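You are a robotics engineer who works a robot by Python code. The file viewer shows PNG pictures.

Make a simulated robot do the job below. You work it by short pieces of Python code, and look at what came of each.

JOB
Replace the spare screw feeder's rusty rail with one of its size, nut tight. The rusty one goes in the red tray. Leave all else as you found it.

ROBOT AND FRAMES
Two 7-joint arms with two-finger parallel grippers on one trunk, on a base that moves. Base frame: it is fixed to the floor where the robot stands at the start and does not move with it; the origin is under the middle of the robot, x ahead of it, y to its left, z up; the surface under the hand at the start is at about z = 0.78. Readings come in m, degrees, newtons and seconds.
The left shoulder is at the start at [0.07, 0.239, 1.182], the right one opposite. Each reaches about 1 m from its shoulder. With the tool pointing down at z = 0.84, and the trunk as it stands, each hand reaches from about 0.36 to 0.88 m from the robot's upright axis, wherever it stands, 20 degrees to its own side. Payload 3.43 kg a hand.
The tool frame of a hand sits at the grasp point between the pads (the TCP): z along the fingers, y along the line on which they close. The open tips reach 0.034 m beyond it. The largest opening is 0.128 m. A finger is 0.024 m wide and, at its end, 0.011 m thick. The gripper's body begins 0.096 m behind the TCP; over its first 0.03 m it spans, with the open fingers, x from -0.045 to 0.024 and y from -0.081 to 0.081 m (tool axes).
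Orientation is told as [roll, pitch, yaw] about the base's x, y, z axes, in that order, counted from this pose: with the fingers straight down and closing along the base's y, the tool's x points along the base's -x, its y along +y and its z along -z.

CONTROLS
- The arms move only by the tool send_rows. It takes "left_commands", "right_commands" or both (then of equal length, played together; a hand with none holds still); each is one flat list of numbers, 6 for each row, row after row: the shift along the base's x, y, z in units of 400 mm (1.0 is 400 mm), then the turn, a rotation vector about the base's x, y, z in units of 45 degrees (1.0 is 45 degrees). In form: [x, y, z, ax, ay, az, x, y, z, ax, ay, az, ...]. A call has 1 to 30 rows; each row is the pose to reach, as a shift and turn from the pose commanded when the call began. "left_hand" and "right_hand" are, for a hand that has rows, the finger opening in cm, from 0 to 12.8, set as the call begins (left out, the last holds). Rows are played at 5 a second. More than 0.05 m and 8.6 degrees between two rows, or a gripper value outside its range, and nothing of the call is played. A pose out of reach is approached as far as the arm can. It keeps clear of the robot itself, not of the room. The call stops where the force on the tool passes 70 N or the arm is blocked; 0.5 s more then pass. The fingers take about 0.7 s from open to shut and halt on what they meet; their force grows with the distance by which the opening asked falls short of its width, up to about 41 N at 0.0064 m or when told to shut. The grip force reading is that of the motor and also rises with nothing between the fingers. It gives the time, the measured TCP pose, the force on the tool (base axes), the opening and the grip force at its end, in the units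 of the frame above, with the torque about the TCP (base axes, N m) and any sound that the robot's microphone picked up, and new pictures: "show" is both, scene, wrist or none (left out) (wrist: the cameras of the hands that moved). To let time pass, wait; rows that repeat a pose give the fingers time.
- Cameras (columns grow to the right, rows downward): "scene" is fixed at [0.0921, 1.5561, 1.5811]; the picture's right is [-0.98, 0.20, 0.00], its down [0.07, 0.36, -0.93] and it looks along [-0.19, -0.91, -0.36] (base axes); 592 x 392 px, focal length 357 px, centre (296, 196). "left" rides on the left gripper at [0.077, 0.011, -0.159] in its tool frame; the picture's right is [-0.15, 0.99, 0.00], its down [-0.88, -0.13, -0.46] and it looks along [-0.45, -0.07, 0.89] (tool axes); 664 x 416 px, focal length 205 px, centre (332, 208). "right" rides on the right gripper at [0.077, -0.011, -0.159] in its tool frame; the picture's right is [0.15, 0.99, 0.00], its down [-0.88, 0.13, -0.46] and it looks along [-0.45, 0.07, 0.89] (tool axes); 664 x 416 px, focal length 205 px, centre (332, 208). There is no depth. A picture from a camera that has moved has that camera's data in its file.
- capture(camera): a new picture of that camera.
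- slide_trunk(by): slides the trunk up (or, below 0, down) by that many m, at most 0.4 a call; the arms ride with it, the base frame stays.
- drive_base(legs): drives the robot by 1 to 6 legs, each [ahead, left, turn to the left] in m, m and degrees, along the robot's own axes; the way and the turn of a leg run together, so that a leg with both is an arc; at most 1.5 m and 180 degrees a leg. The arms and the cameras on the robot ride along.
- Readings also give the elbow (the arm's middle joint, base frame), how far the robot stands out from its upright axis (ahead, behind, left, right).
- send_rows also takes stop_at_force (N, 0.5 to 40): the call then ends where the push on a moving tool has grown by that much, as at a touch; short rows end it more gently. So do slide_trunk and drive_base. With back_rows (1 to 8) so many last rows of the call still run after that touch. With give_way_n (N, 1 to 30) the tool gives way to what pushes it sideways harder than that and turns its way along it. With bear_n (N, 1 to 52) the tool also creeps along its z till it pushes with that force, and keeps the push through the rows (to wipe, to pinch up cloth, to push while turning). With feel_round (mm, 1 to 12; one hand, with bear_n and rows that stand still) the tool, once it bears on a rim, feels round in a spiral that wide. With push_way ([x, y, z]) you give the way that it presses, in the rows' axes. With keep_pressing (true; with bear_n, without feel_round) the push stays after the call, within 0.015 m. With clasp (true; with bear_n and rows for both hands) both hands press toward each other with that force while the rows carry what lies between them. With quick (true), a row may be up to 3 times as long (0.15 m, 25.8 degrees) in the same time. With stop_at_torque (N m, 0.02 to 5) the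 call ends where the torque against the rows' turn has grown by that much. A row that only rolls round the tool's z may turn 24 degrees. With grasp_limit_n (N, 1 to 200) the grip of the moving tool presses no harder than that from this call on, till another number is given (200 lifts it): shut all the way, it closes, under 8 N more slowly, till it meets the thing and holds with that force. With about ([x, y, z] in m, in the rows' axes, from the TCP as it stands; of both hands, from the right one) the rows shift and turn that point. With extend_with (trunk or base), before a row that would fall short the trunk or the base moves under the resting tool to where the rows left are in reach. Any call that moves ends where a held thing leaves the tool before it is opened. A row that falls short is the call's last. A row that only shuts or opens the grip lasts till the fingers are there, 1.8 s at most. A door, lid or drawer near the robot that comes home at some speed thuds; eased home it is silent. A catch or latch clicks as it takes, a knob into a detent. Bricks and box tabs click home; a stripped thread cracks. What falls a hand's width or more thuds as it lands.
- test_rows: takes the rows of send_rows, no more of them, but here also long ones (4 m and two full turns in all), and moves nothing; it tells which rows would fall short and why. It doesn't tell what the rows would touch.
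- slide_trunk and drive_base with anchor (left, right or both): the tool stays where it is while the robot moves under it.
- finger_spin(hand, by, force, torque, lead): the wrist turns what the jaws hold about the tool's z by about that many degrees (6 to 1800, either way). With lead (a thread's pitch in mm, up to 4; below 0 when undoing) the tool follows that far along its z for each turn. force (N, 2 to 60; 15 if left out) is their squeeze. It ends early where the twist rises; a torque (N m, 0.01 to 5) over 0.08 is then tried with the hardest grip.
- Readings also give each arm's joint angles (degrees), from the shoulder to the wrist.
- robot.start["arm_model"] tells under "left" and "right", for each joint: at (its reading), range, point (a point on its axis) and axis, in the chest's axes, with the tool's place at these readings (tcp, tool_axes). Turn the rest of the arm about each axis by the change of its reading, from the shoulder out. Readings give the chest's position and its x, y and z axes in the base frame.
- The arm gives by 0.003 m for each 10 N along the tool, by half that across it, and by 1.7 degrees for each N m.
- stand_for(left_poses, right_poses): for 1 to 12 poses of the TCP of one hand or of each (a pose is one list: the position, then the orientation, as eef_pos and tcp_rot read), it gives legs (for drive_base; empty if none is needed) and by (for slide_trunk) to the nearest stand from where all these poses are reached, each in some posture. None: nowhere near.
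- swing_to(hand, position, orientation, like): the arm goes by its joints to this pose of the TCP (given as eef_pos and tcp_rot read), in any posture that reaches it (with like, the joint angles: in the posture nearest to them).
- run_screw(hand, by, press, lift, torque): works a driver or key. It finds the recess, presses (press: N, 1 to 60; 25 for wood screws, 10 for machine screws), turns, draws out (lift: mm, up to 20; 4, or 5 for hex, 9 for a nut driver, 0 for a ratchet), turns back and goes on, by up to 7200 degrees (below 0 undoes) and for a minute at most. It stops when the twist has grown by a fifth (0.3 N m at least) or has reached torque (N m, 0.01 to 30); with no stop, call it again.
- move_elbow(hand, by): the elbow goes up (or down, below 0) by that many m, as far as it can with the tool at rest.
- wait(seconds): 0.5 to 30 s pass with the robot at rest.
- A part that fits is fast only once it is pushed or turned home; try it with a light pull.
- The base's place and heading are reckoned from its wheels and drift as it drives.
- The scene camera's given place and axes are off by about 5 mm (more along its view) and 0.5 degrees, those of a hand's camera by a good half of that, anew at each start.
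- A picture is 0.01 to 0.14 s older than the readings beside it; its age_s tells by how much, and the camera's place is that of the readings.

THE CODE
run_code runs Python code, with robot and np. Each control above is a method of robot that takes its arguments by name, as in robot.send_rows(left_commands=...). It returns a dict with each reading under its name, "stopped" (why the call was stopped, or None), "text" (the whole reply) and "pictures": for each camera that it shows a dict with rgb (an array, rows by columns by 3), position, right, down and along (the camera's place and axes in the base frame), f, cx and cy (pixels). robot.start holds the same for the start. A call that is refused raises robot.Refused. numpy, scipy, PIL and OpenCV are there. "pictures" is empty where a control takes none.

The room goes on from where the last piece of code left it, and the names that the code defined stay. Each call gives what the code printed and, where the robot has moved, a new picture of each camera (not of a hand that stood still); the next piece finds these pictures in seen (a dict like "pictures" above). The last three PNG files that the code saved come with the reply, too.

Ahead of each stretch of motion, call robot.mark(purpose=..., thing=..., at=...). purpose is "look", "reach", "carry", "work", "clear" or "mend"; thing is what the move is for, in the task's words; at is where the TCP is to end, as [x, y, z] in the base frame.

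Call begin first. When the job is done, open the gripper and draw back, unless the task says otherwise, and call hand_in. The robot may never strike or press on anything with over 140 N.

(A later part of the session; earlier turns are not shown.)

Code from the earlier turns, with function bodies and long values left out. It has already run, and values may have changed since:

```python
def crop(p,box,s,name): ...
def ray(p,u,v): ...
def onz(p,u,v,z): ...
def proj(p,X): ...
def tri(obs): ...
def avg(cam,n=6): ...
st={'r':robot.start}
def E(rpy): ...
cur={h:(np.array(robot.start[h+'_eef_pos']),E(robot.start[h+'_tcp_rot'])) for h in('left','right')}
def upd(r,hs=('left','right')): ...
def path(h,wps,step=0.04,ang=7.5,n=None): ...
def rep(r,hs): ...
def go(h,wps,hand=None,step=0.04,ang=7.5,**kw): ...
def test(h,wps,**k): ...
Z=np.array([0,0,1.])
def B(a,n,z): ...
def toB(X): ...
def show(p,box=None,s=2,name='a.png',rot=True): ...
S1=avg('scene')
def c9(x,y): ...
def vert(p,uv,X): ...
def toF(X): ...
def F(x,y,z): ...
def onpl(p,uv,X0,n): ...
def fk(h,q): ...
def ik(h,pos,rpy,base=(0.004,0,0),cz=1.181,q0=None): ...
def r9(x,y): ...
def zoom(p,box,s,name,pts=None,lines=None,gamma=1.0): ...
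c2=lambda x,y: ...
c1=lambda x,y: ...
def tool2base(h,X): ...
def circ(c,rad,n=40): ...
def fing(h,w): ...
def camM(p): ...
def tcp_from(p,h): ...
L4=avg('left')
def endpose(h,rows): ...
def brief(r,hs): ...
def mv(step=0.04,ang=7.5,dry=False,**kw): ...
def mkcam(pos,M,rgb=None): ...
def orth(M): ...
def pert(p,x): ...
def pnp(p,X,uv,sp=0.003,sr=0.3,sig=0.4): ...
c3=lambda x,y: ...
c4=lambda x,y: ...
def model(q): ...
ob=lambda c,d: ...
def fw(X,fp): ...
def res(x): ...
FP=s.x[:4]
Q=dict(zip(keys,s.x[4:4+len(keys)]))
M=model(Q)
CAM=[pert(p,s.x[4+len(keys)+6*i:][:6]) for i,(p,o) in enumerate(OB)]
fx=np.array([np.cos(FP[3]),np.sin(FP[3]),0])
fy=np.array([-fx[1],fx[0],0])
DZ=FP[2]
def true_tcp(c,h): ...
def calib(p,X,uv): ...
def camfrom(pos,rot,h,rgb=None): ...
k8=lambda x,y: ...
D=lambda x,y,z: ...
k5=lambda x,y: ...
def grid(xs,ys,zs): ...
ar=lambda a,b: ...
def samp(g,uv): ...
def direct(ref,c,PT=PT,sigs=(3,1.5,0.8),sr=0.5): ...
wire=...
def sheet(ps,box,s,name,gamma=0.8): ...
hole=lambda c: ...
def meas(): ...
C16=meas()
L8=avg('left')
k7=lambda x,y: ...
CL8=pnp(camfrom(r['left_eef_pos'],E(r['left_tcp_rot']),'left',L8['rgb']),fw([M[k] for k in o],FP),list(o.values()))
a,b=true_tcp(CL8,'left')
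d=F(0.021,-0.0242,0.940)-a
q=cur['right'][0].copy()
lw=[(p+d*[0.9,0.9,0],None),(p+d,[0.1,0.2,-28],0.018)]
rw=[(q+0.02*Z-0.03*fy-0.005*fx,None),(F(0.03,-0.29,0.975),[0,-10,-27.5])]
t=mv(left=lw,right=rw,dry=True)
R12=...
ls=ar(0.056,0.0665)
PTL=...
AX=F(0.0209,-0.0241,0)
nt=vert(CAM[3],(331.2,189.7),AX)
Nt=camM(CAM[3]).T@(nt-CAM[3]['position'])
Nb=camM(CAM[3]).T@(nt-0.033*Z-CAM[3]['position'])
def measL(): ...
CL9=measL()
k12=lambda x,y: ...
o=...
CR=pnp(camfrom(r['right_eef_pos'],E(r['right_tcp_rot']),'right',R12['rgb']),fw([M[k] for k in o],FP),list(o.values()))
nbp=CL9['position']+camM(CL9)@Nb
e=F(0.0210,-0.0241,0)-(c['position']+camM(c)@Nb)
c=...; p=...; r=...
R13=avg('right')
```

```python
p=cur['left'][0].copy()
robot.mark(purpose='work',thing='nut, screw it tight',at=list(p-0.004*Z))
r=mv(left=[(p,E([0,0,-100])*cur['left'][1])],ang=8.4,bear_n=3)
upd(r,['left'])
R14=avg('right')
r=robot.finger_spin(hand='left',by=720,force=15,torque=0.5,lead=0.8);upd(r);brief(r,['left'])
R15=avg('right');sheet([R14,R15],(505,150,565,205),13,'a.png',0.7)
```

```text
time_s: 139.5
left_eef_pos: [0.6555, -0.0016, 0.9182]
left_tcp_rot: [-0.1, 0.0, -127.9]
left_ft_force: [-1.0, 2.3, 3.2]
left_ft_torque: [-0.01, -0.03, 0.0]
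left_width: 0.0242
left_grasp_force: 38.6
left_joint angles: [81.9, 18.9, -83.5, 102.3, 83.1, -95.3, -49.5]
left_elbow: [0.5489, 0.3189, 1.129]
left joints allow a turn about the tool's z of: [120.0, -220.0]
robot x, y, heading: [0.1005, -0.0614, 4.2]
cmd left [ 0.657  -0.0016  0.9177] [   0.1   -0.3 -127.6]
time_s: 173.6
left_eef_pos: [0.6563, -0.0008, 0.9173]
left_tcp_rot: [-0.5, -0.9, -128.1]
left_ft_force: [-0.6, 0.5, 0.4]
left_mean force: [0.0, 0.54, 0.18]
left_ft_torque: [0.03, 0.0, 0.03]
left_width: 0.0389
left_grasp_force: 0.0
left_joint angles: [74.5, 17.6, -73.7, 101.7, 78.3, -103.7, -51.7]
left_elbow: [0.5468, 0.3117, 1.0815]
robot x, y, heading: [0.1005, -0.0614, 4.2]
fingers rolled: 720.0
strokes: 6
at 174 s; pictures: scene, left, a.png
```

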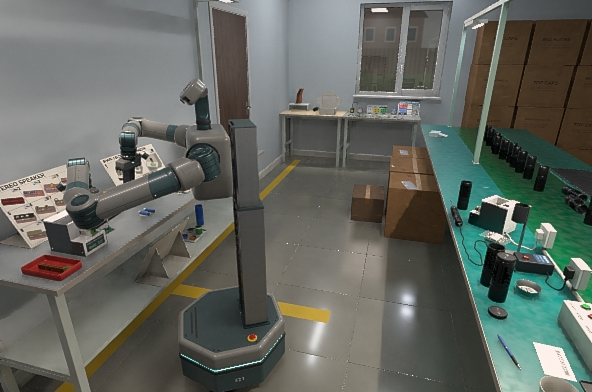

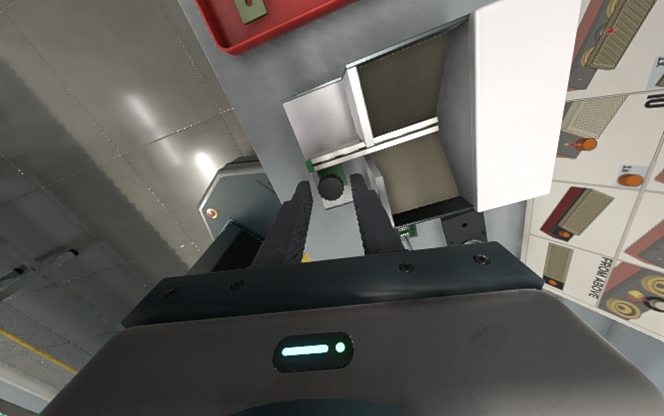

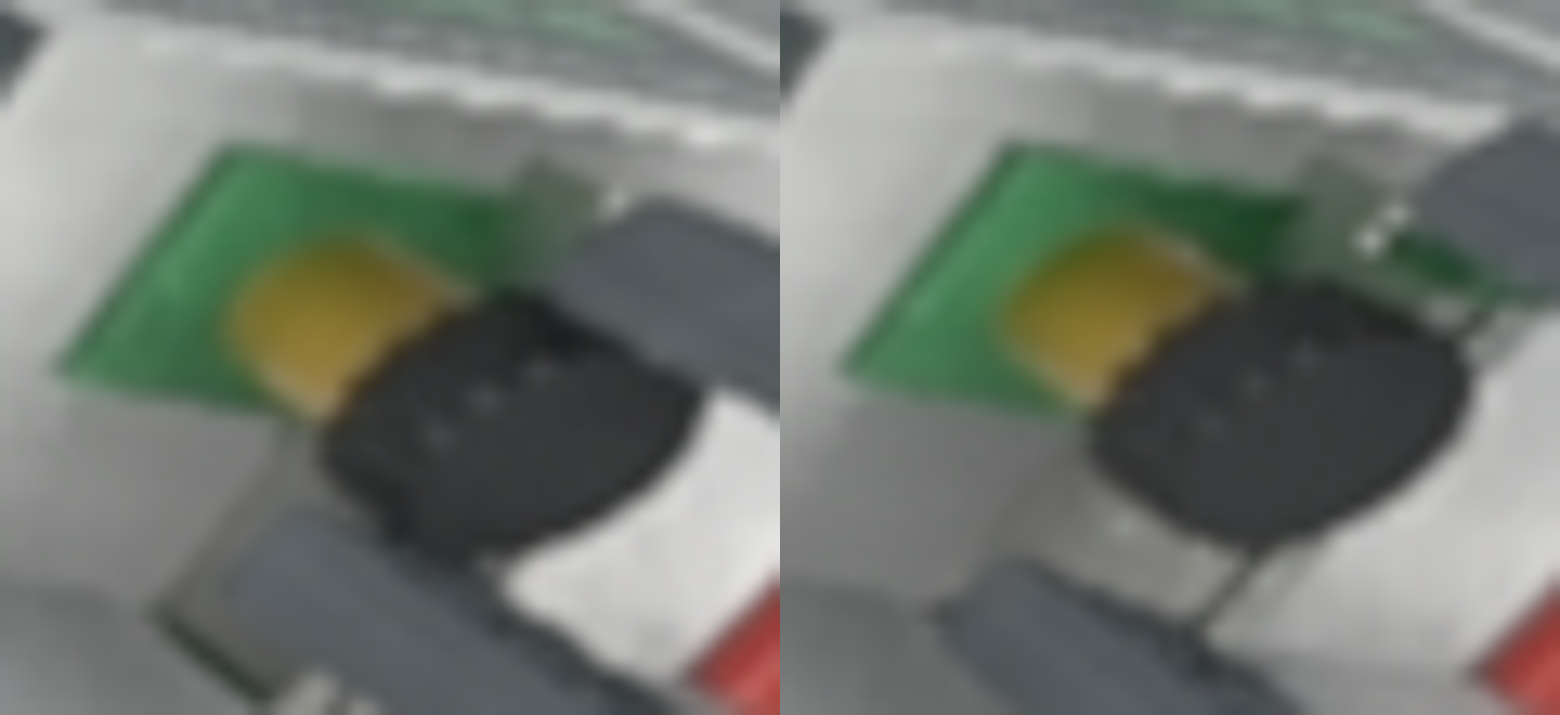

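```python
p=cur['left'][0].copy()
r=mv(left=[(p-0.004*Z,None)])
r=robot.finger_spin(hand='left',by=1440,force=15,torque=0.5,lead=0.8);upd(r);brief(r,['left'])
R16=avg('right');sheet([R15,R16],(505,150,565,205),13,'a.png',0.7)
L10=avg('left');zoom(L10,(260,30,500,250),6,'b.png',gamma=0.8)
```

```text
time_s: 174.3
left_eef_pos: [0.6545, -0.0014, 0.9118]
left_tcp_rot: [-0.6, -0.8, -128.1]
left_ft_force: [0.0, 0.5, 0.2]
left_ft_torque: [-0.01, 0.02, 0.02]
left_width: 0.0389
left_grasp_force: 0.1
left_joint angles: [74.9, 17.9, -74.9, 101.8, 78.6, -102.6, -51.5]
left_elbow: [0.5419, 0.3142, 1.0845]
left joints allow a turn about the tool's z of: [120.0, -220.0]
robot x, y, heading: [0.1005, -0.0614, 4.2]
cmd left [ 0.6563 -0.0008  0.9133] [  -0.5   -0.9 -128.1]
time_s: 212.3
left_eef_pos: [0.657, -0.0018, 0.9104]
left_tcp_rot: [-0.1, -0.6, 155.9]
left_ft_force: [0.5, 0.1, 0.3]
left_mean force: [-0.19, -0.5, -0.28]
left_ft_torque: [-0.01, 0.02, 0.02]
left_width: 0.0394
left_grasp_force: 0.0
left_joint angles: [76.4, 17.9, -77.2, 101.6, 79.1, -101.2, -127.1]
left_elbow: [0.5513, 0.3114, 1.0915]
robot x, y, heading: [0.1005, -0.0614, 4.2]
fingers rolled: 600.0
strokes: 7
stopped: it turns too hard, or the strokes slip, at about 0.48 N m
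at 212 s; pictures: scene, left, a.png, b.png
```

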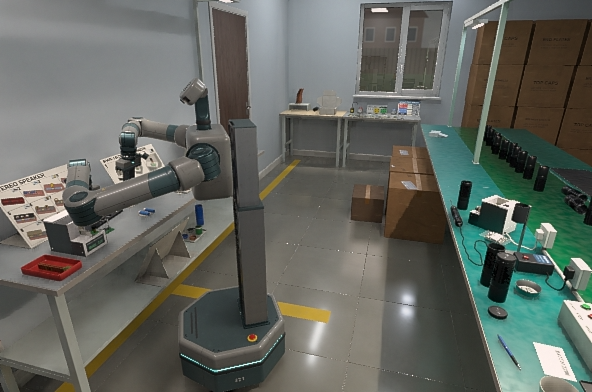

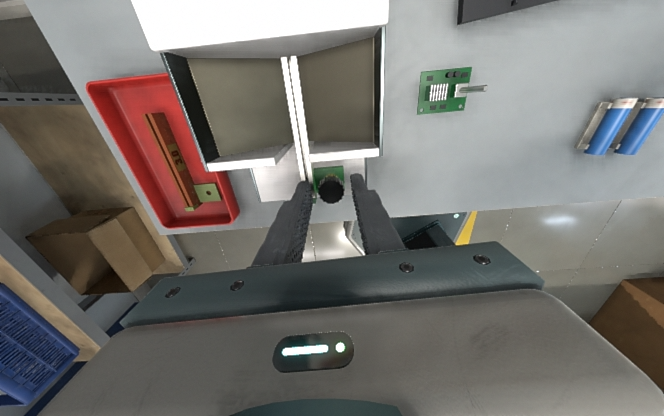

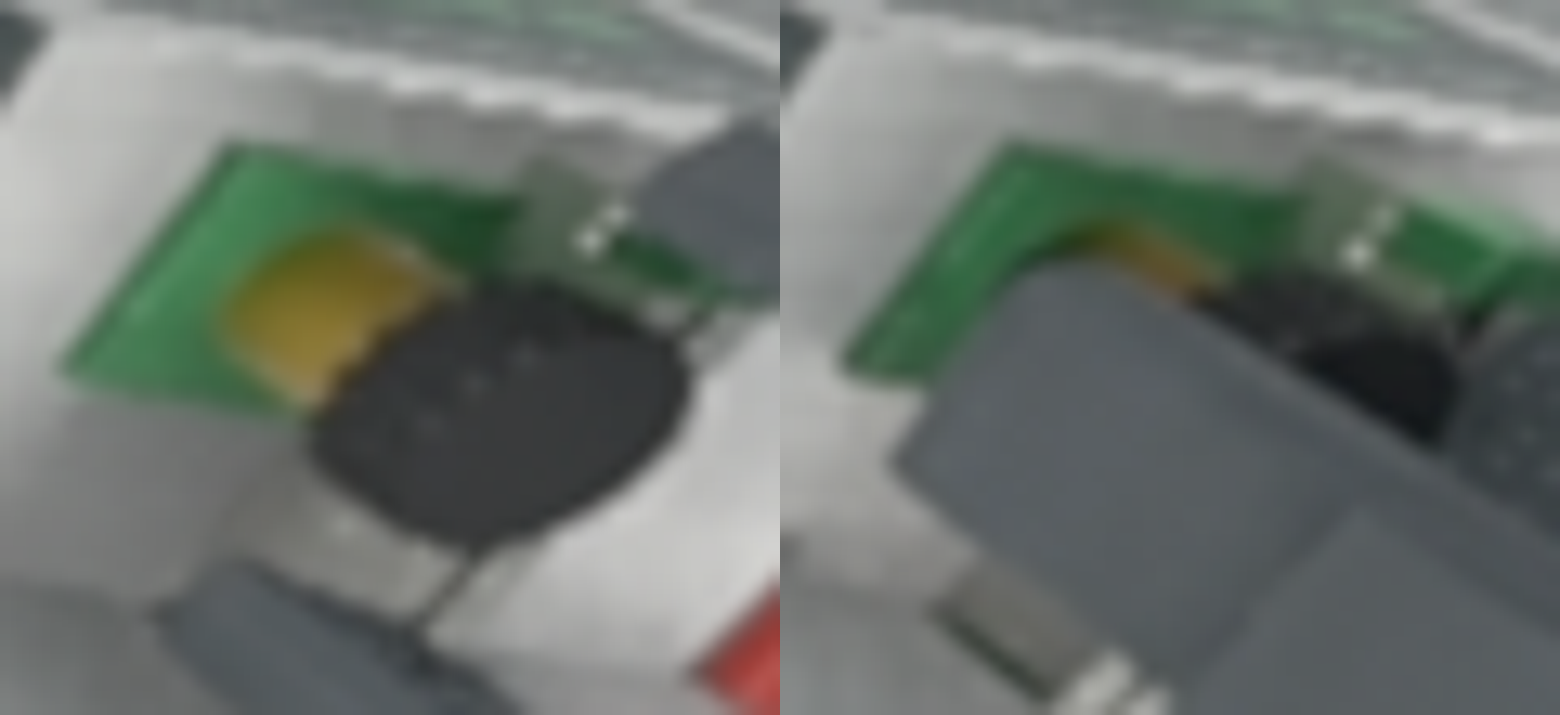

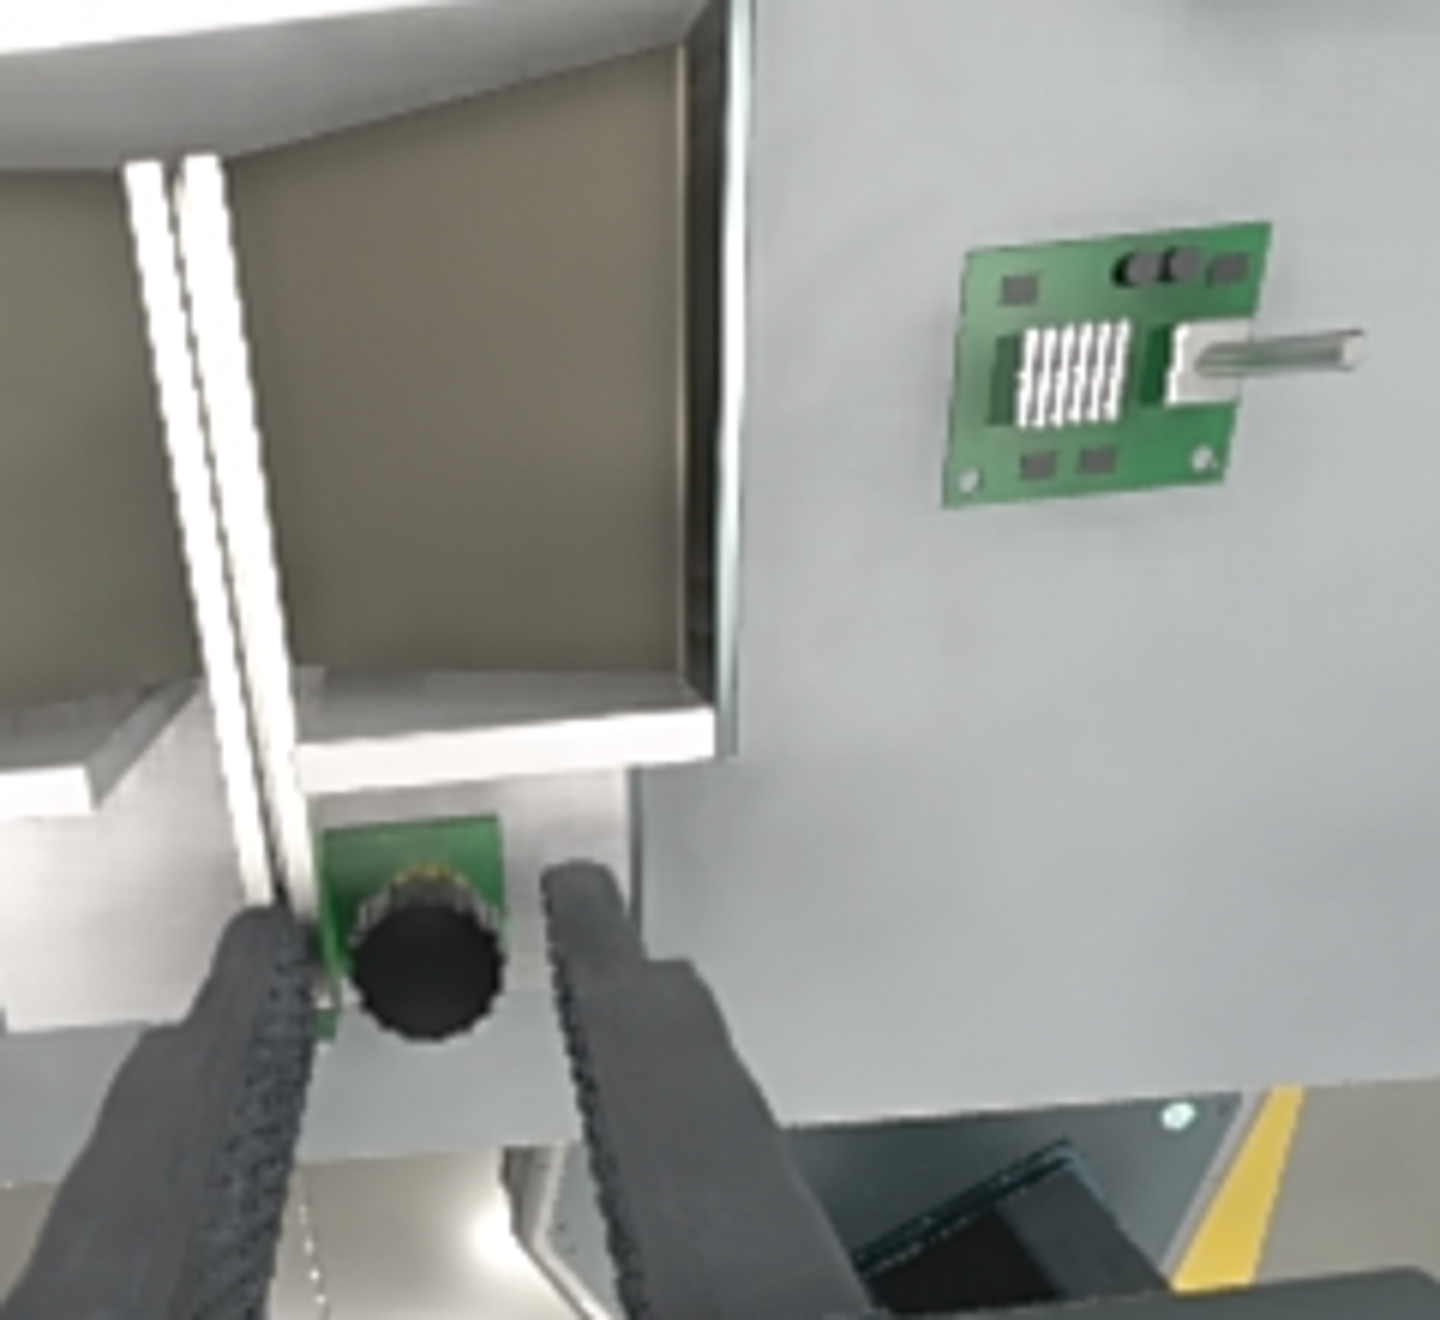

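```python
p=cur['left'][0].copy();tg=p+0.11*Z+0.09*fy-0.02*fx
robot.mark(purpose='clear',thing='nut and feeder',at=list(tg))
r=mv(left=[(p+0.05*Z,None,0.017),(tg,None,0.03)])
R17=avg('right');L11=avg('left');S2=avg('scene')
PTR=fw(np.vstack([grid([0],ar(-0.065,0.0655),ar(-0.062,-0.004)[::2]),grid(ar(0,0.06),-ls,[0]),grid([Q['wx']],-ls,ar(0,0.072)),grid(ar(Q['wx']-0.002,Q['wx']+0.01),ar(-0.06,-0.013),[Q['wh']])]),FP)
c=dict(CR);c['rgb']=R17['rgb'];CR2=direct(CR,c,PTR)
old=[circ(F(0.0204,-0.0239,0.8871),0.0122),fw([(0.0075,-0.005,0.0046),(0.0075,-0.0375,0.0046),(0.0348,-0.0375,0.0046),(0.0348,-0.005,0.0046)],FP),fw([(0.0113,0,0.022),(0.1295,0,0.022)],FP)]
zoom(CR2,(470,130,620,270),9,'a.png',lines=old,gamma=0.7)
zoom(L11,(220,50,500,250),5,'b.png',gamma=0.8)
sheet([S1,S2],(0,130,230,310),3,'c.png',1)
```

```text
time_s: 214.3
left_eef_pos: [0.6833, 0.0872, 1.0213]
left_tcp_rot: [0.0, -0.6, 155.9]
left_ft_force: [0.2, -1.0, 0.2]
left_ft_torque: [0.01, 0.0, 0.03]
left_width: 0.0394
left_grasp_force: 0.0
left_joint angles: [92.6, 27.9, -81.8, 100.2, 94.2, -99.1, -135.5]
left_elbow: [0.526, 0.383, 1.2054]
left joints allow a turn about the tool's z of: [30.0, -310.0]
robot x, y, heading: [0.1005, -0.0614, 4.2]
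cmd left [0.6808 0.0873 1.0204] [ -0.1  -0.6 155.9]
direct [0.0031 0.0015 0.0014] [-0.0796  0.3639  0.0377] rms 7.9
at 214 s; pictures: scene, left, a.png, b.png, c.png
```

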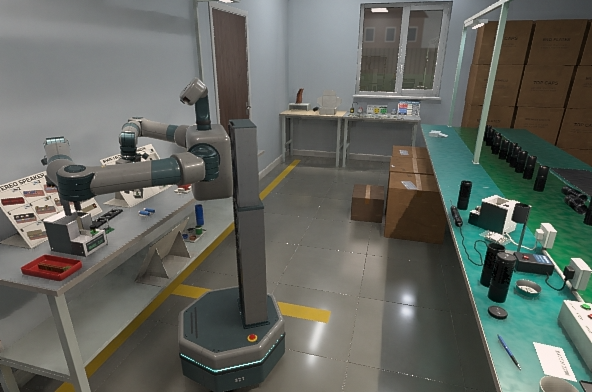

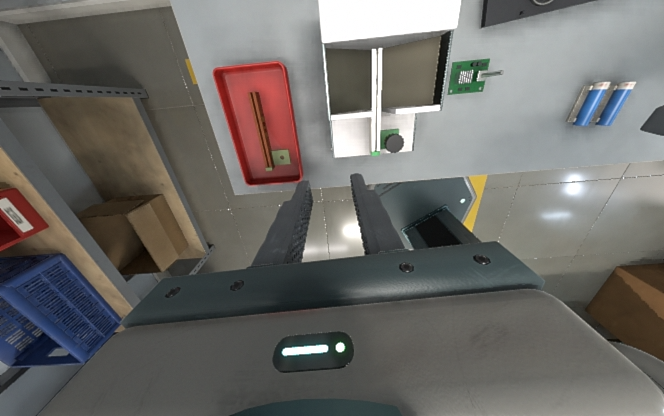

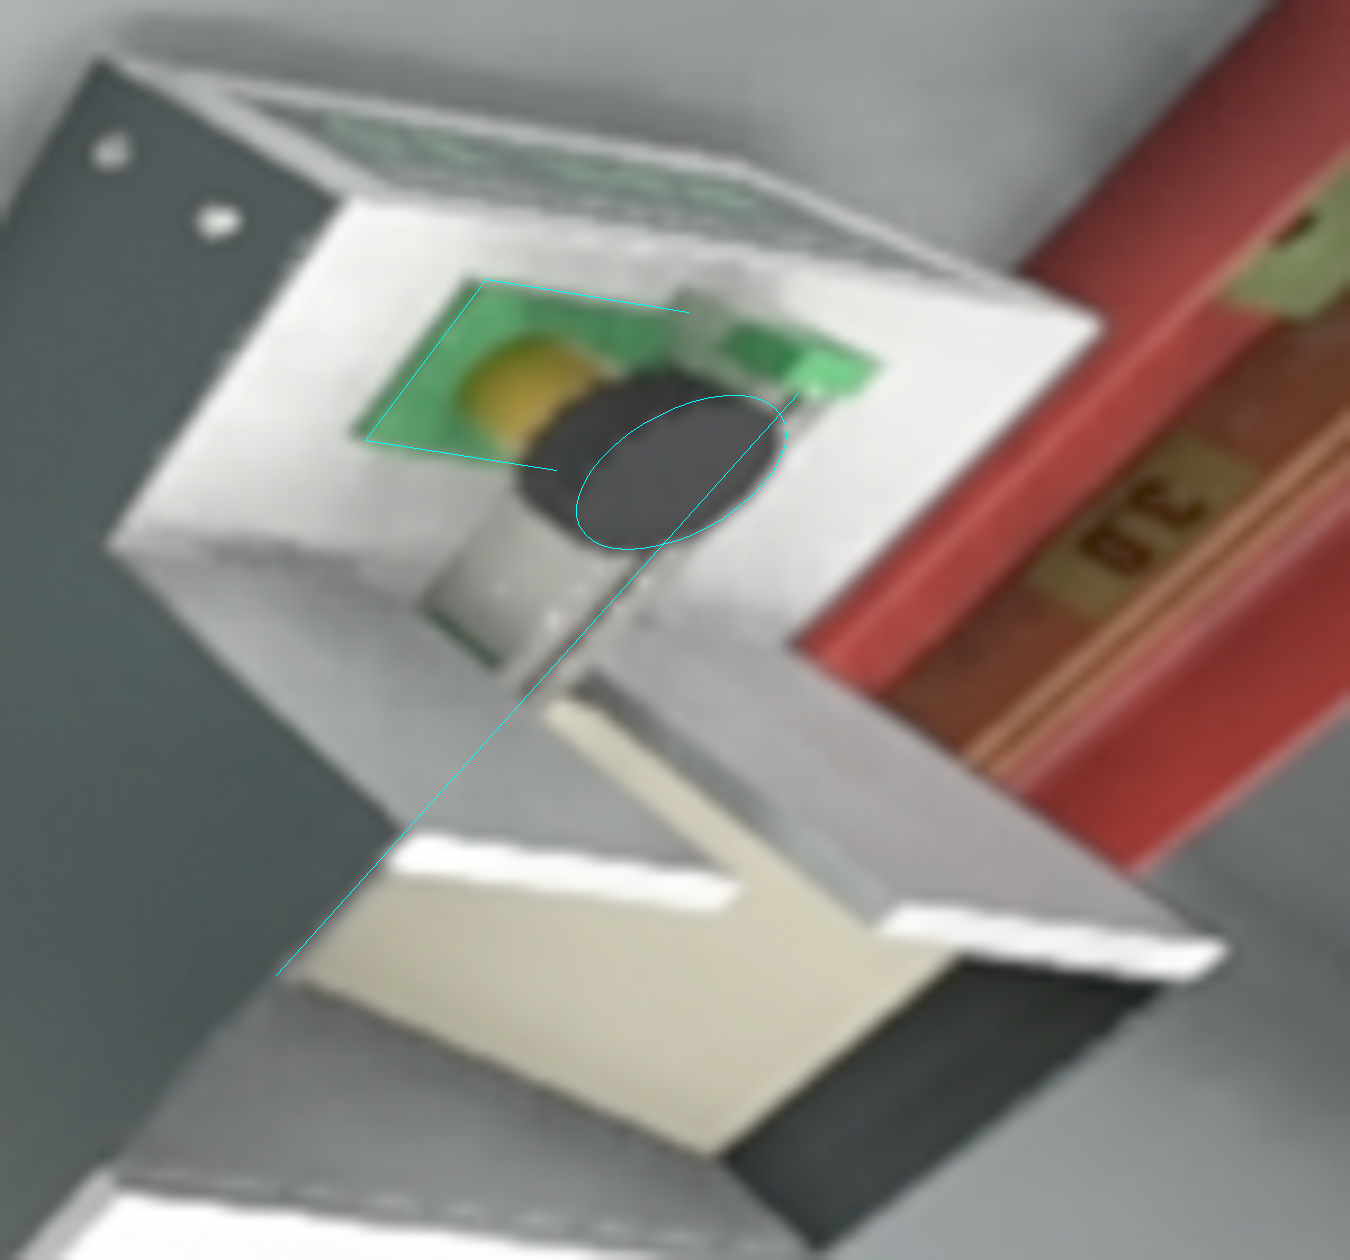

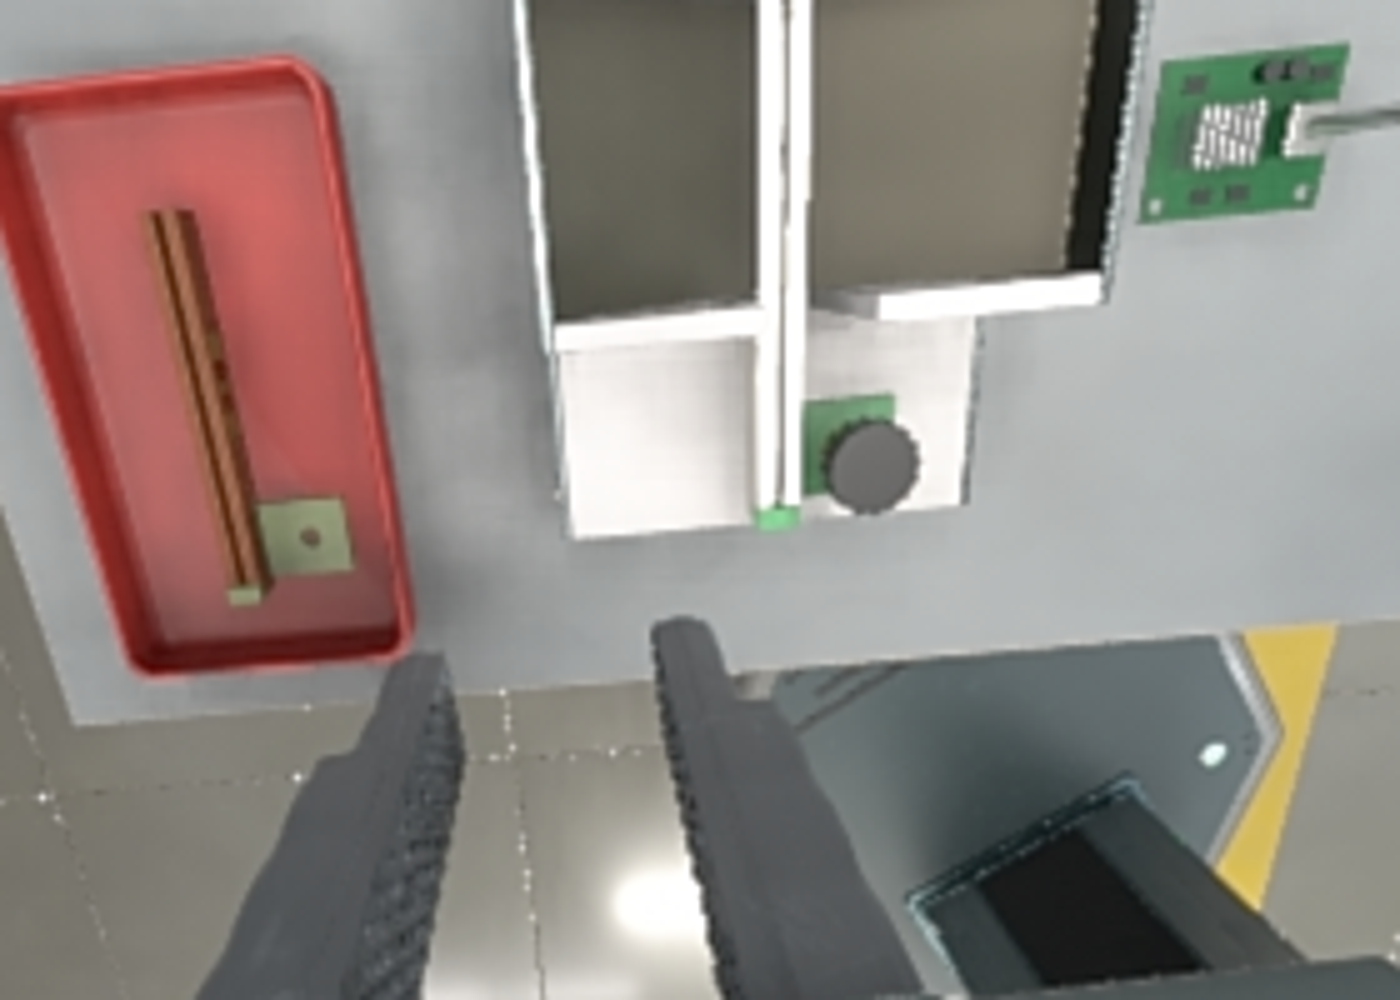

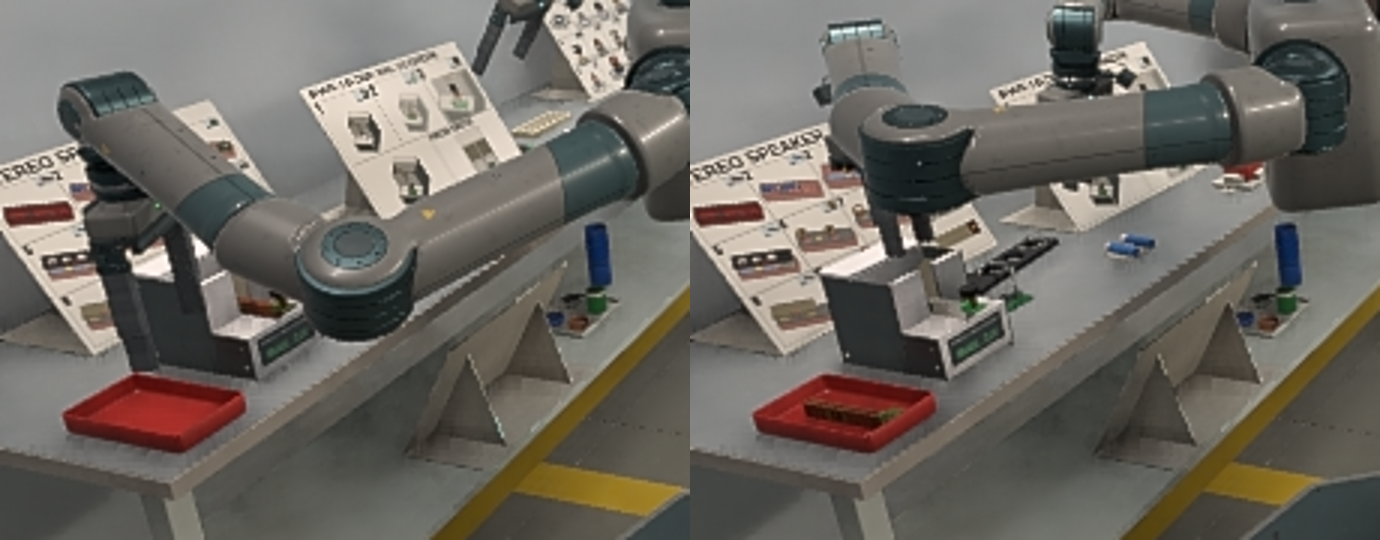

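Request:
hand_in()

```text
Handed in.
```

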